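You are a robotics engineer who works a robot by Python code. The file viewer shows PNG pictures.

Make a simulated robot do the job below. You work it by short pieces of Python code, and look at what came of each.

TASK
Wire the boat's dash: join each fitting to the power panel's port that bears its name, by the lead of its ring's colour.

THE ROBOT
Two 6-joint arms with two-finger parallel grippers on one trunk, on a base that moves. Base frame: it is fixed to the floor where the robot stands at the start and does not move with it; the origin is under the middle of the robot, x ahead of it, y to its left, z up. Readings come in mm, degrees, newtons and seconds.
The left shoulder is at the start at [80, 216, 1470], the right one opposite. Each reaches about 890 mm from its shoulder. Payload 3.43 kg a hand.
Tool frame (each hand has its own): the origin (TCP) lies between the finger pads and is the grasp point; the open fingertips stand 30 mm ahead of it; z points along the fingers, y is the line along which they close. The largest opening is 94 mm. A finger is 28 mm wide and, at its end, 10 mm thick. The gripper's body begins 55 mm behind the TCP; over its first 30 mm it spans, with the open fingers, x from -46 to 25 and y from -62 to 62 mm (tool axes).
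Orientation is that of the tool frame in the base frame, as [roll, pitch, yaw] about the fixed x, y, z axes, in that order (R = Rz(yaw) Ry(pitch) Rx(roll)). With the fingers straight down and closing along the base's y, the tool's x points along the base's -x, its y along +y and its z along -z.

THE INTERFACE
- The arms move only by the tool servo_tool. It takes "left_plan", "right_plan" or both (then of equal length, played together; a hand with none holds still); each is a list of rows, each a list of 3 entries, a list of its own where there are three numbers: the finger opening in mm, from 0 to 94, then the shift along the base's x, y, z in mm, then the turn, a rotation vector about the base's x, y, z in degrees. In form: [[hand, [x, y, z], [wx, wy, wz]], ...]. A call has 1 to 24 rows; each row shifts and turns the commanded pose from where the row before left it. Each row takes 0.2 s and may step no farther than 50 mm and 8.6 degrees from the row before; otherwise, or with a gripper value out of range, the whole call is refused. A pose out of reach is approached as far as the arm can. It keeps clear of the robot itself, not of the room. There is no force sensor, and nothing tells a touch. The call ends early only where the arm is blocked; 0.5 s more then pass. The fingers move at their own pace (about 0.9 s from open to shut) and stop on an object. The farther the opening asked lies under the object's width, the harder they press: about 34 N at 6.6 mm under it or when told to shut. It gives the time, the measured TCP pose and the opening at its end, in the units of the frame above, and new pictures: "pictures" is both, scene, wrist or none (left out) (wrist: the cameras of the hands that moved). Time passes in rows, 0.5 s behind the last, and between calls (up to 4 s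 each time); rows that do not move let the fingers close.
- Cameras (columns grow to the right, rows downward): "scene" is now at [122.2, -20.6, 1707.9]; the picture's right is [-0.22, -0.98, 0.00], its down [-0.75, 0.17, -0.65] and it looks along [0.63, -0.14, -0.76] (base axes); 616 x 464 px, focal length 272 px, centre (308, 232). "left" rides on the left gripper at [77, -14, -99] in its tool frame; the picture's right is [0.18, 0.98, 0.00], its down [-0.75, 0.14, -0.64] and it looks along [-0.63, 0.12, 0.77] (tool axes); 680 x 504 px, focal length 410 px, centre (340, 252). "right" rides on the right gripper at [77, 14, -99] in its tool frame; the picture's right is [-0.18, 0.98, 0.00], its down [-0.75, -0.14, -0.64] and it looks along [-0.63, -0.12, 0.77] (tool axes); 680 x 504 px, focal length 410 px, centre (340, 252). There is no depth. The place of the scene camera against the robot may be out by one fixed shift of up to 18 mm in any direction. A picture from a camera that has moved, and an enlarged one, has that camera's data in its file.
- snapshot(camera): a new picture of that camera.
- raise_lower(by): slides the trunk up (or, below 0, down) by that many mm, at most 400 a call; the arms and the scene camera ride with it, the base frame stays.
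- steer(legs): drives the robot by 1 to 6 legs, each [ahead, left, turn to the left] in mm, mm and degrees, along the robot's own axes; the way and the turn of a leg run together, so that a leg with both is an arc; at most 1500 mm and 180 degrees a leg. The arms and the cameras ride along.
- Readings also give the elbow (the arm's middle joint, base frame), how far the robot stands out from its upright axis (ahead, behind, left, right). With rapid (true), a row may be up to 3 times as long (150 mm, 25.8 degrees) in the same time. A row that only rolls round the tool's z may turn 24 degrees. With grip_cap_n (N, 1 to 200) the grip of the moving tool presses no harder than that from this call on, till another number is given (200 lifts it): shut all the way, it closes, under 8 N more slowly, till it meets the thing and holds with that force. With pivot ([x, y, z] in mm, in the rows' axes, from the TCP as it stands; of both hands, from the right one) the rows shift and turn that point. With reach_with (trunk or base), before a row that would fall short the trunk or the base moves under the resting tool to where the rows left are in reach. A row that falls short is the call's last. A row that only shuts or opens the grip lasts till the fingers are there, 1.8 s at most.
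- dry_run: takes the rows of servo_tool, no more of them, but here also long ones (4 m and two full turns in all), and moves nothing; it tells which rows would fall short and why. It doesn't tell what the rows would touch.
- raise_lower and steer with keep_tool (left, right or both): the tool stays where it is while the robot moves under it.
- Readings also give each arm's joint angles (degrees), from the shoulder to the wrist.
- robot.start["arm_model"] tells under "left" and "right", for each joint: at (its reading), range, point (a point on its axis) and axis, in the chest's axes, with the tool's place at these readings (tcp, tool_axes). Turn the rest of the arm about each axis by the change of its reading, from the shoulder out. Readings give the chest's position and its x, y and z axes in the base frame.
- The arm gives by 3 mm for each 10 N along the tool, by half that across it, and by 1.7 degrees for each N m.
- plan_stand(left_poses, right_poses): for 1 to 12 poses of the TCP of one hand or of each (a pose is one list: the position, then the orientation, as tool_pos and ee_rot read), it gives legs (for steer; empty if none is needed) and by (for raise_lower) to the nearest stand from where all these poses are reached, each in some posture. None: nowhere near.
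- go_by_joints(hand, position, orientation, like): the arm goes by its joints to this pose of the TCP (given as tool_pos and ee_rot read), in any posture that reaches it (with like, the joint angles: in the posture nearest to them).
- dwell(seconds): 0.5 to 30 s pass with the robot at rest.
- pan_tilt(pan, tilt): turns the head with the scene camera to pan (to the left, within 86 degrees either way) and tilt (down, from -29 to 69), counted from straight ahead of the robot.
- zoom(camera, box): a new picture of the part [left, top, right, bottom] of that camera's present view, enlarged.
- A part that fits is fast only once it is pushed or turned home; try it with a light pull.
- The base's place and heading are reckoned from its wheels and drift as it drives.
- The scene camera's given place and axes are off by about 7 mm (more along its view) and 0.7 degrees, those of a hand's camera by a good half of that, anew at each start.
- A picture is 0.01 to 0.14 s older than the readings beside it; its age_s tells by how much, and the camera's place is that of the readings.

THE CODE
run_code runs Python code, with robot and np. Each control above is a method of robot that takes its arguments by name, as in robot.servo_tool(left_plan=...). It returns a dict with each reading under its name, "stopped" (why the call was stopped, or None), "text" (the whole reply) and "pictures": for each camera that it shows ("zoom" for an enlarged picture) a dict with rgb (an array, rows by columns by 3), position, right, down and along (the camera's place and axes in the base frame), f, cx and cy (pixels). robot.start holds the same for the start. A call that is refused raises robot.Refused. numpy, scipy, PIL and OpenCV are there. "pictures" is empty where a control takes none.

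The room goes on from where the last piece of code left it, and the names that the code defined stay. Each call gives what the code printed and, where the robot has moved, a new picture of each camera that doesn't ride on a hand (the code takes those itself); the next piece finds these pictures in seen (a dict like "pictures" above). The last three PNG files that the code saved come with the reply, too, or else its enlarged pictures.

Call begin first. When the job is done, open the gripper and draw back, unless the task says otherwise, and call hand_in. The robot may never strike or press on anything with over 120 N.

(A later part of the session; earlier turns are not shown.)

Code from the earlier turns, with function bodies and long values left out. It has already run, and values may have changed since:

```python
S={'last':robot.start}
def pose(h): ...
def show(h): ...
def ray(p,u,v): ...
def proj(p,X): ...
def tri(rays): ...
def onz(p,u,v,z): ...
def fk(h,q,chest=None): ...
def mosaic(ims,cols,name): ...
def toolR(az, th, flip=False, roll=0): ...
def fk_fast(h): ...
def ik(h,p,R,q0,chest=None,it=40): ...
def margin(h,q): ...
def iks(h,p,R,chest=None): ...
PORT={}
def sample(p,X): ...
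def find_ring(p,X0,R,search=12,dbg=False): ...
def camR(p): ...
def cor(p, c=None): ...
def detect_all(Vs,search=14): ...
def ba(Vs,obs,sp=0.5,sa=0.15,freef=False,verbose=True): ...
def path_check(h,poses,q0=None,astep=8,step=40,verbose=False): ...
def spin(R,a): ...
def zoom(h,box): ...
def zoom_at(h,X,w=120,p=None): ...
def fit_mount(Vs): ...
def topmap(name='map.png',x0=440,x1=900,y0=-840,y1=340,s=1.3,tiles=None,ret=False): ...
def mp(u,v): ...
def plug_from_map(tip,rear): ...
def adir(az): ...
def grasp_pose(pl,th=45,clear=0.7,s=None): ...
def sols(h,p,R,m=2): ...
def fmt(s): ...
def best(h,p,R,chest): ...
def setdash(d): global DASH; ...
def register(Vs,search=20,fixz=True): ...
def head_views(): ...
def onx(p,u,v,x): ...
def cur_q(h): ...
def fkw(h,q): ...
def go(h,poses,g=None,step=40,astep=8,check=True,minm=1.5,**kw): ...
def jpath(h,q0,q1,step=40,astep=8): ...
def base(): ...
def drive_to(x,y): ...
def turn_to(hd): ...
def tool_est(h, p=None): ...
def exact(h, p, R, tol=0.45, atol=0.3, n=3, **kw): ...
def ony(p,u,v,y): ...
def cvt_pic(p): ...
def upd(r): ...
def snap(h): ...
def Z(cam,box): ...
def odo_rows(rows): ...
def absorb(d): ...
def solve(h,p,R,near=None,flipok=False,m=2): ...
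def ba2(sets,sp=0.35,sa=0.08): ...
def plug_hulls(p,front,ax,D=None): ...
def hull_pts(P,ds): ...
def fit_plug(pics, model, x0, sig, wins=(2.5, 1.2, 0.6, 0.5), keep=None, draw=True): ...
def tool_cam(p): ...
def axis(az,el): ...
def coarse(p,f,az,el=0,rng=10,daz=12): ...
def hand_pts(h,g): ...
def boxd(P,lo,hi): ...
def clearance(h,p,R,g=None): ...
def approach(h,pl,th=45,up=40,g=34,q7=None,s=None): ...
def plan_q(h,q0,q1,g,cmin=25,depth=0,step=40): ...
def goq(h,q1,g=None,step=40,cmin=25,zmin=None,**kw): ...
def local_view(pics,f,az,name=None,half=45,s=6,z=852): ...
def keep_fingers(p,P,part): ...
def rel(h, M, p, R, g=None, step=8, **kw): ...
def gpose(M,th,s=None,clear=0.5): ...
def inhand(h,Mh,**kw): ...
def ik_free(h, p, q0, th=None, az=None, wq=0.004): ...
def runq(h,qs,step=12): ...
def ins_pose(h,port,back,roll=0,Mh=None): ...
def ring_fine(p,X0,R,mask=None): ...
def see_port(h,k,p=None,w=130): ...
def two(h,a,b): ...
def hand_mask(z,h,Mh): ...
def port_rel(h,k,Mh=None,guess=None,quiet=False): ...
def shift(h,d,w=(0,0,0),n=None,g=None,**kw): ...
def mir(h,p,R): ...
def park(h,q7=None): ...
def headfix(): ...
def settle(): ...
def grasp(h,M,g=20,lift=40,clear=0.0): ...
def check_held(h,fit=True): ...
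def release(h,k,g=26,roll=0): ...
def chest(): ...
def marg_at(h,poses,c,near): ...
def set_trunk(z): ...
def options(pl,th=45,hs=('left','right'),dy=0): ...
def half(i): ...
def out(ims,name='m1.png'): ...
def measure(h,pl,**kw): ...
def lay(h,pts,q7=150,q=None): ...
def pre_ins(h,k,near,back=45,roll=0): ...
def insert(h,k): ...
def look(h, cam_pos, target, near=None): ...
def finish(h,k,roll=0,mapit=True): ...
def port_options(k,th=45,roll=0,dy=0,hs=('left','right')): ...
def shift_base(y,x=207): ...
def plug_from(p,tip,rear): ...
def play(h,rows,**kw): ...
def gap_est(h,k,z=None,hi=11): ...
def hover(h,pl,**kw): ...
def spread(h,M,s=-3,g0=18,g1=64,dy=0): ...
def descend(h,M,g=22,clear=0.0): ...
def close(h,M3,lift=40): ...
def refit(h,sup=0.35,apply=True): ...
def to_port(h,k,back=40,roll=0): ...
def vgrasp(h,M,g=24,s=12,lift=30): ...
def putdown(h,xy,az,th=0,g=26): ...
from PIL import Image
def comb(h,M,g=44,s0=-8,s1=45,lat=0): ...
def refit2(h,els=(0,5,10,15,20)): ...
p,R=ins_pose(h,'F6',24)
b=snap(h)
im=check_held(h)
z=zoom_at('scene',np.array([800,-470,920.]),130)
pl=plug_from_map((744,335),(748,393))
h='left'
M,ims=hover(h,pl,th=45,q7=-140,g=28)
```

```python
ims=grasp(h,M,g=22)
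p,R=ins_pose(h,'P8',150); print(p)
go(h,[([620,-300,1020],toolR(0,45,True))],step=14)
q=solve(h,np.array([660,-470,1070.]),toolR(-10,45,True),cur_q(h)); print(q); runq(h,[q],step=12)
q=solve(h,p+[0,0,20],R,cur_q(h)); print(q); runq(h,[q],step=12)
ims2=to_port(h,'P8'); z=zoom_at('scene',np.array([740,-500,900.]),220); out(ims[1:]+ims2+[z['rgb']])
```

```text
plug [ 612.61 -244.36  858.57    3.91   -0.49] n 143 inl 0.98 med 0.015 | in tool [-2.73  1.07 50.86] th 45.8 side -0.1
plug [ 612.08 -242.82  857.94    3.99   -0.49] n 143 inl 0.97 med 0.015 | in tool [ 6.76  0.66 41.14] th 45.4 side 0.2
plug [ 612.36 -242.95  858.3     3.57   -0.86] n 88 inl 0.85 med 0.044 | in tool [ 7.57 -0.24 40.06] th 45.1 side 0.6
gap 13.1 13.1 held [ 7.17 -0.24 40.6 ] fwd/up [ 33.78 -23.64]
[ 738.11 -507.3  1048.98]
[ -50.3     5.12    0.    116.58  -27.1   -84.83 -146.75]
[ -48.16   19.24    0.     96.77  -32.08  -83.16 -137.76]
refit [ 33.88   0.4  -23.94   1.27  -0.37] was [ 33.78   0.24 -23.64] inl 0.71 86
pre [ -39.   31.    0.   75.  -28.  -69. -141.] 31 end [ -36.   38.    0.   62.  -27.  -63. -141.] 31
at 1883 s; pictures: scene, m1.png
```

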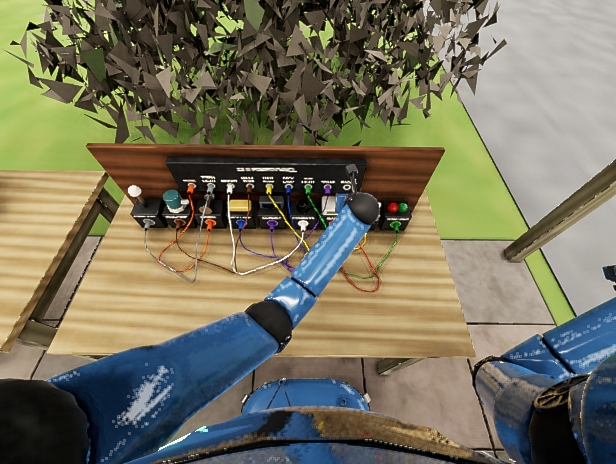

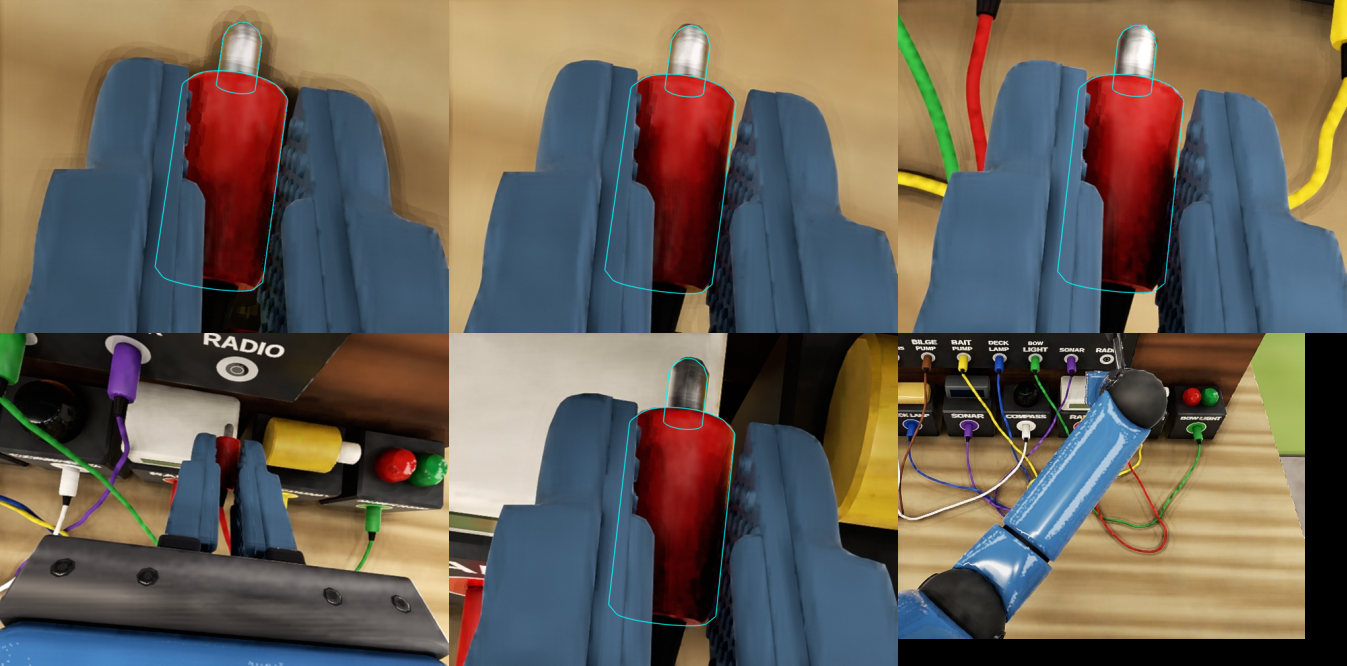

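```python
finish(h,'P8')
```

```text
P8 port-plug [43.32 -1.37 -0.68] port dev [ 4.05 -3.23 -1.79] n 118 rms 0.036 Rz/Ry 1.003 axis az/el 0.1 0.4
P8 port-plug [19.53  0.21 -0.78] port dev [ 4.21 -2.68 -1.23] n 116 rms 0.035 Rz/Ry 1.006 axis az/el 0.1 0.3
P8 port-plug [13.11  0.19 -0.52] port dev [ 2.98 -2.57 -0.52] n 107 rms 0.035 Rz/Ry 1.008 axis az/el 0.1 0.3
gaps: entering 4.9 pushed 0.8 pulled -0.5
seated True
Traceback (most recent call last):
  File "code211", line 1, in <module>
    finish(h,'P8')
    ~~~~~~^^^^^^^^
  File "code93", line 7, in finish
    if ok and mapit: headfix(); topmap(y1=380,y0=-880,s=1.2)
                     ~~~~~~~^^
  File "code78", line 16, in headfix
    w=least_squares(res,np.zeros(6)).x; CAL['scene']['d']=CAL['scene']['d']+np.r_[w[3:],w[:3]]; return len(ob),w
      ~~~~~~~~~~~~~^^^^^^^^^^^^^^^^^
  File "code78", line 15, in res
    return np.r_[np.concatenate(rr),w[:3]/0.3,w[3:]/2]
                 ~~~~~~~~~~~~~~^^^^
ValueError: need at least one array to concatenate
at 1899 s; pictures: scene, m1.png
```

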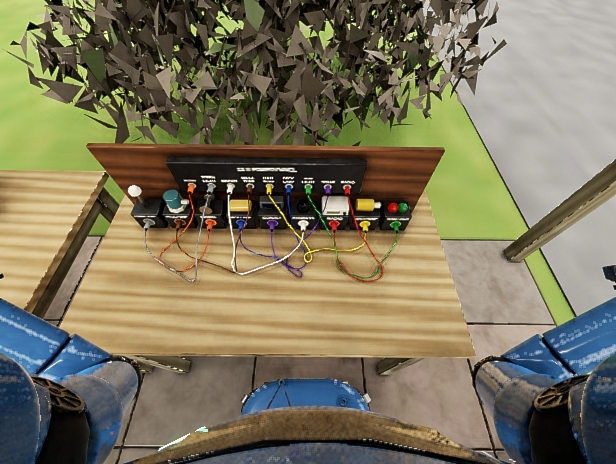

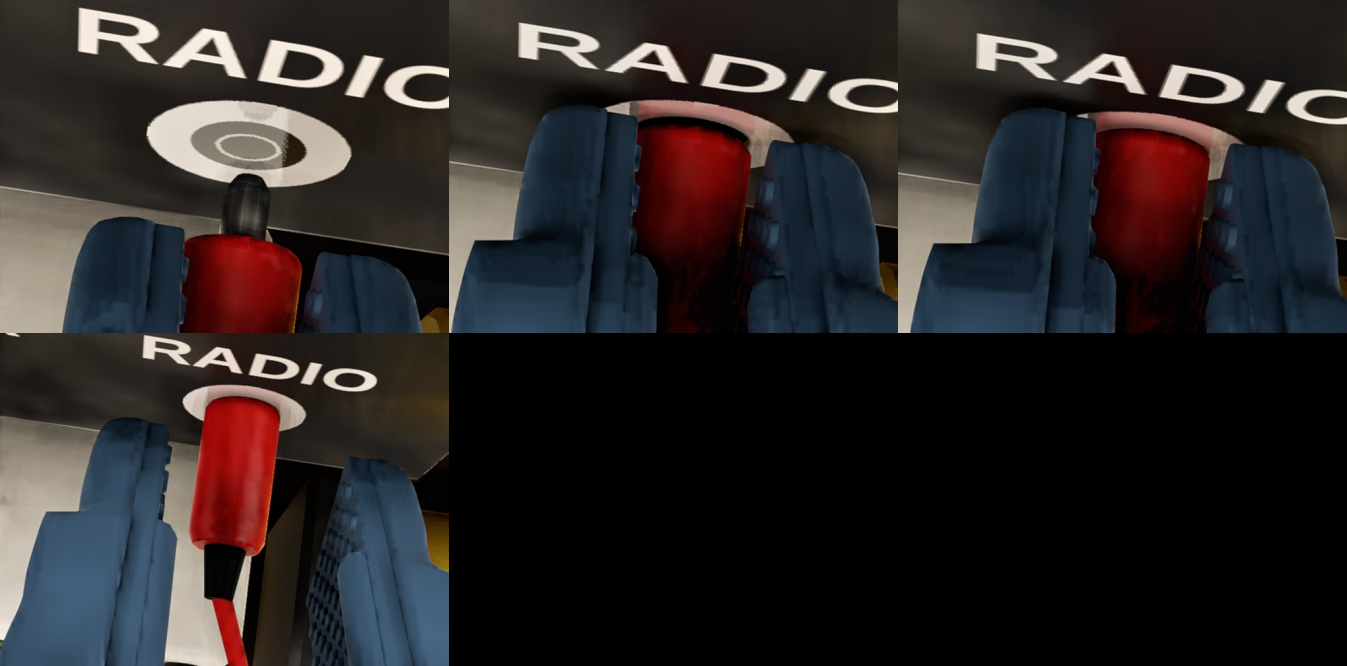

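```python
ims=[zoom_at('scene',np.array([895,y,965.]),115)['rgb'] for y in (60,-160,-370,-590)]
mosaic(ims,2,'final1.png')
```

```text
at 1899 s; pictures: final1.png
```

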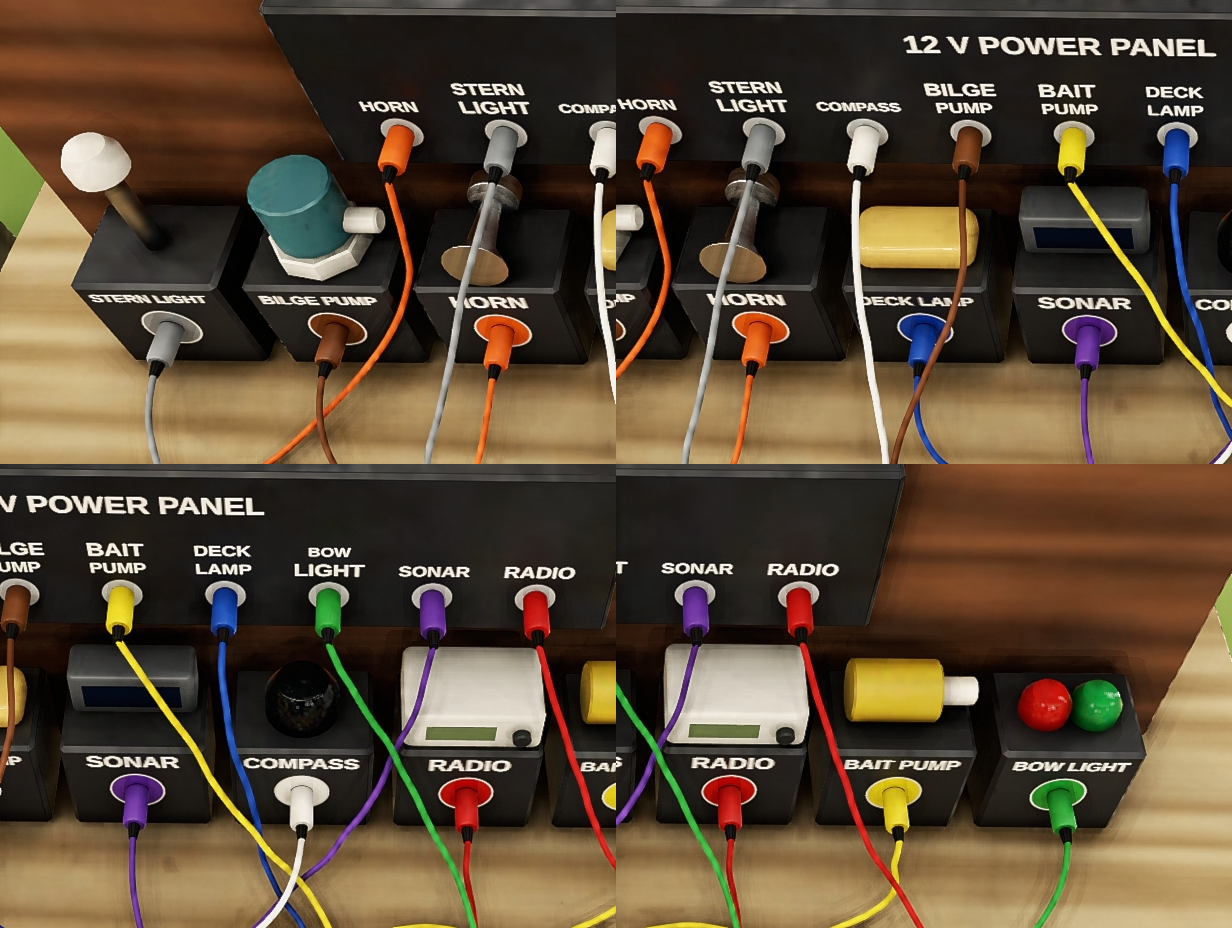

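```python
def inspect_ports(h,y,ks):
    p=look(h,np.array([780,y,1250.]),np.array([905,y,975.]),near=[0,20,0,110,0,-80,-150 if cur_q(h)[6]<0 else 150])
    print(pose(h)[0]); ims=[]
    for k in ks:
        im=zoom_at(h,PORT[k]-[10,0,0],112,p)['rgb']; ims.append(im)
    return ims
A=inspect_ports('left',60,['F0','F1','F2','P0'])
A+=inspect_ports('left',-160,['P1','P2','P3','F3','F4'])
out(A,'final2.png')
```

```text
[ 812.15   33.06 1130.93]
[ 802.24 -176.02 1129.33]
at 1903 s; pictures: scene, final2.png
```

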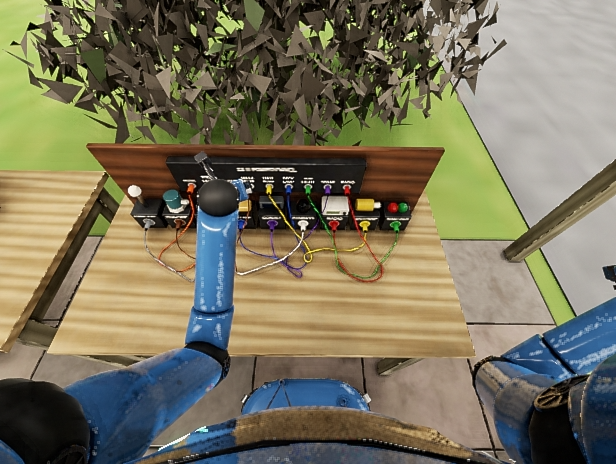

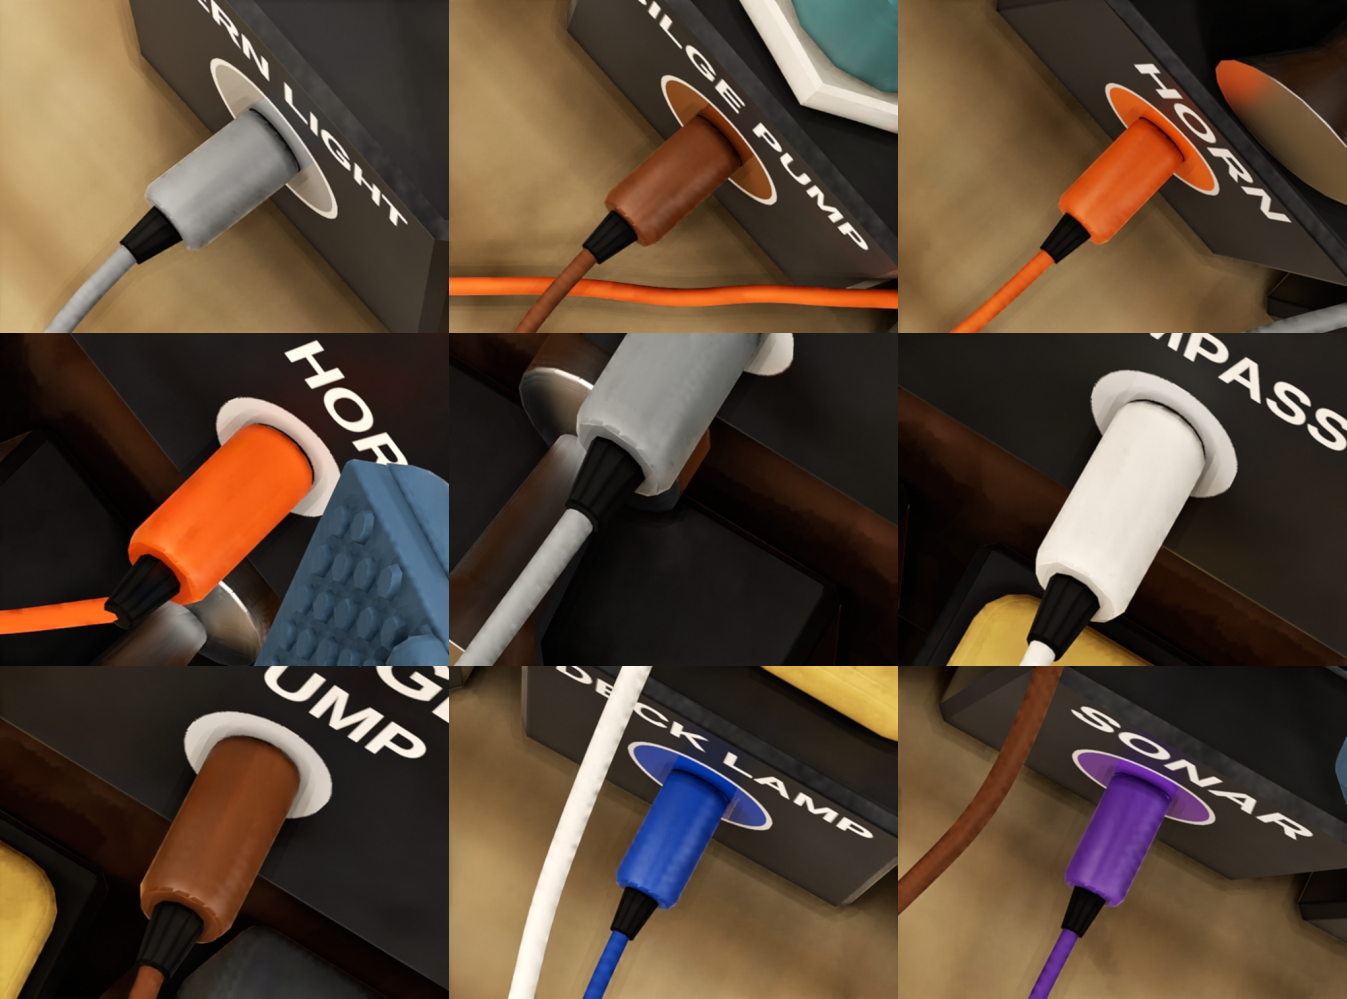

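```python
B=inspect_ports('left',-90,['P1'])
B+=inspect_ports('left',-300,['P4','P5','F5'])
B+=inspect_ports('left',-430,['P6','P7','P8','F6'])
park('left')
B+=inspect_ports('right',-630,['F7','F8'])
park('right')
out(B[:9],'final3.png'); out(B[9:],'final4.png')
```

```text
[ 811.92 -116.46 1129.23]
[ 805.1  -319.31 1125.23]
[ 802.24 -435.85 1123.63]
[ 801.38 -634.03 1123.13]
at 1920 s; pictures: scene, final3.png, final4.png
```

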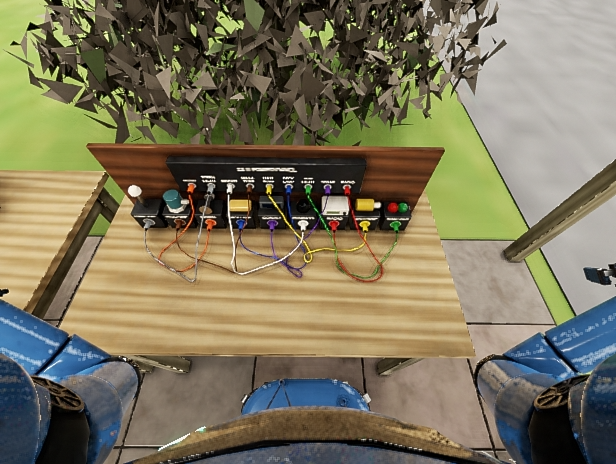

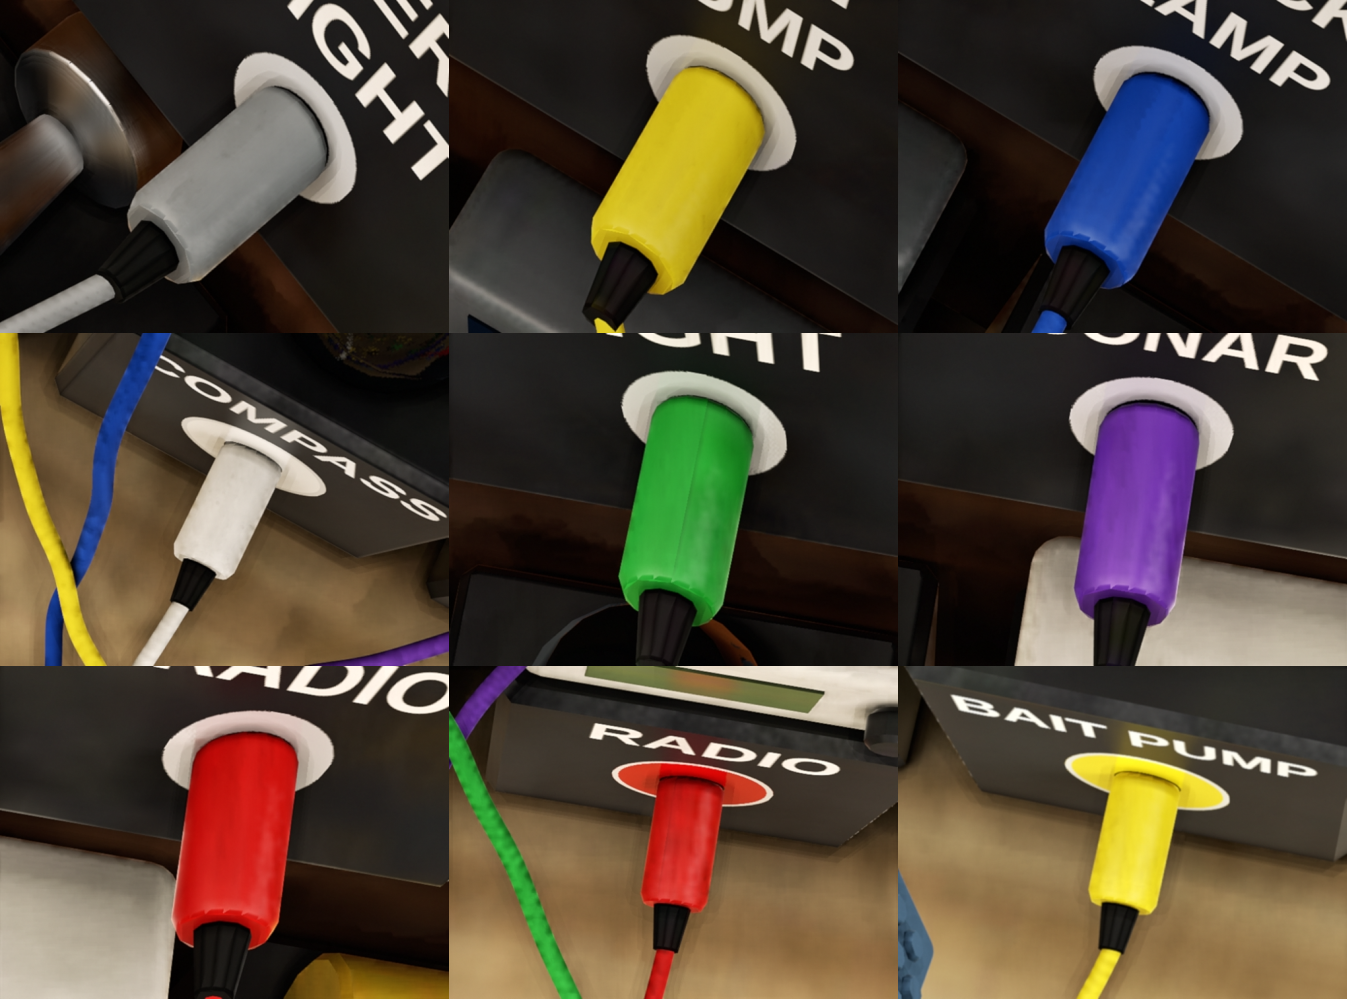

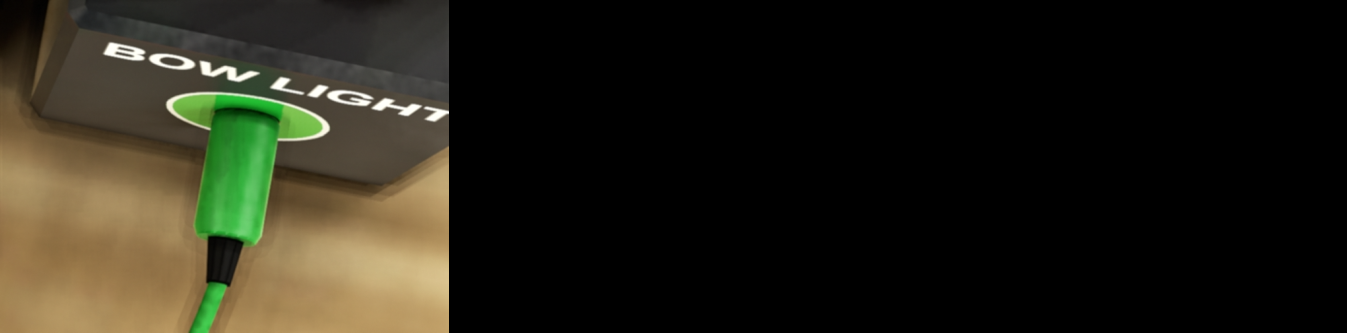

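```python
r=robot.dwell(seconds=5); upd(r)
print(S['last']['left_finger_gap'],S['last']['right_finger_gap'],pose('left')[0],pose('right')[0])
z=zoom_at('scene',np.array([830,-260,900.]),340); Image.fromarray(z['rgb']).resize((1232,928)).save('last.png')
```

```text
93.5 94.2 [ 558.46  278.05 1159.53] [  569.5  -1047.13  1164.63]
at 1925 s; pictures: scene, last.png
```

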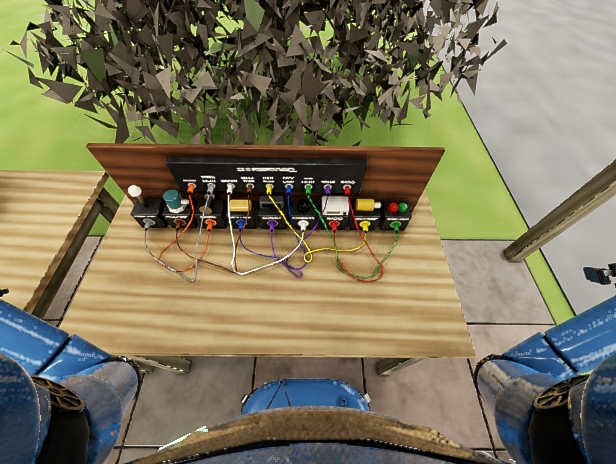

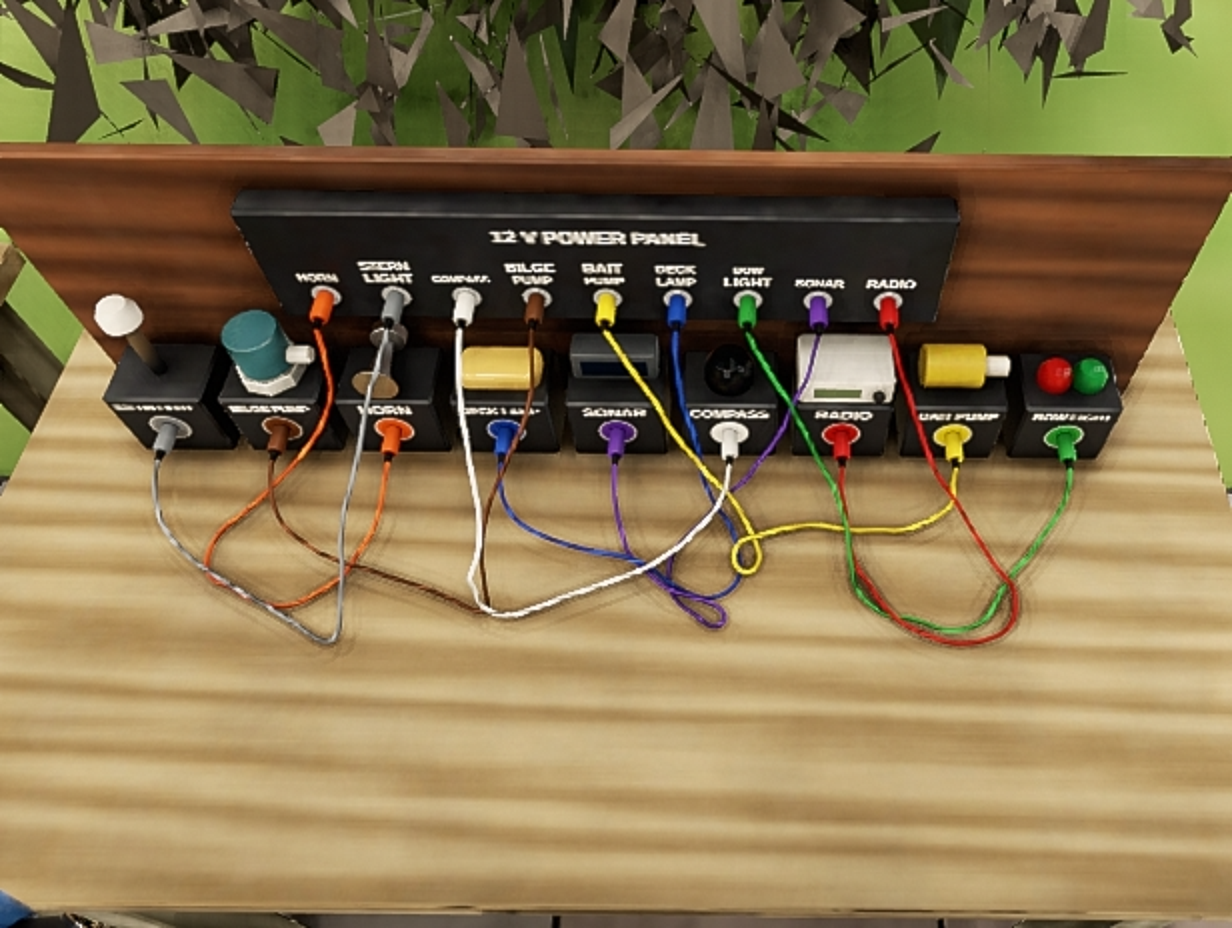

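Request:
hand_in()

```text
Handed in.
```

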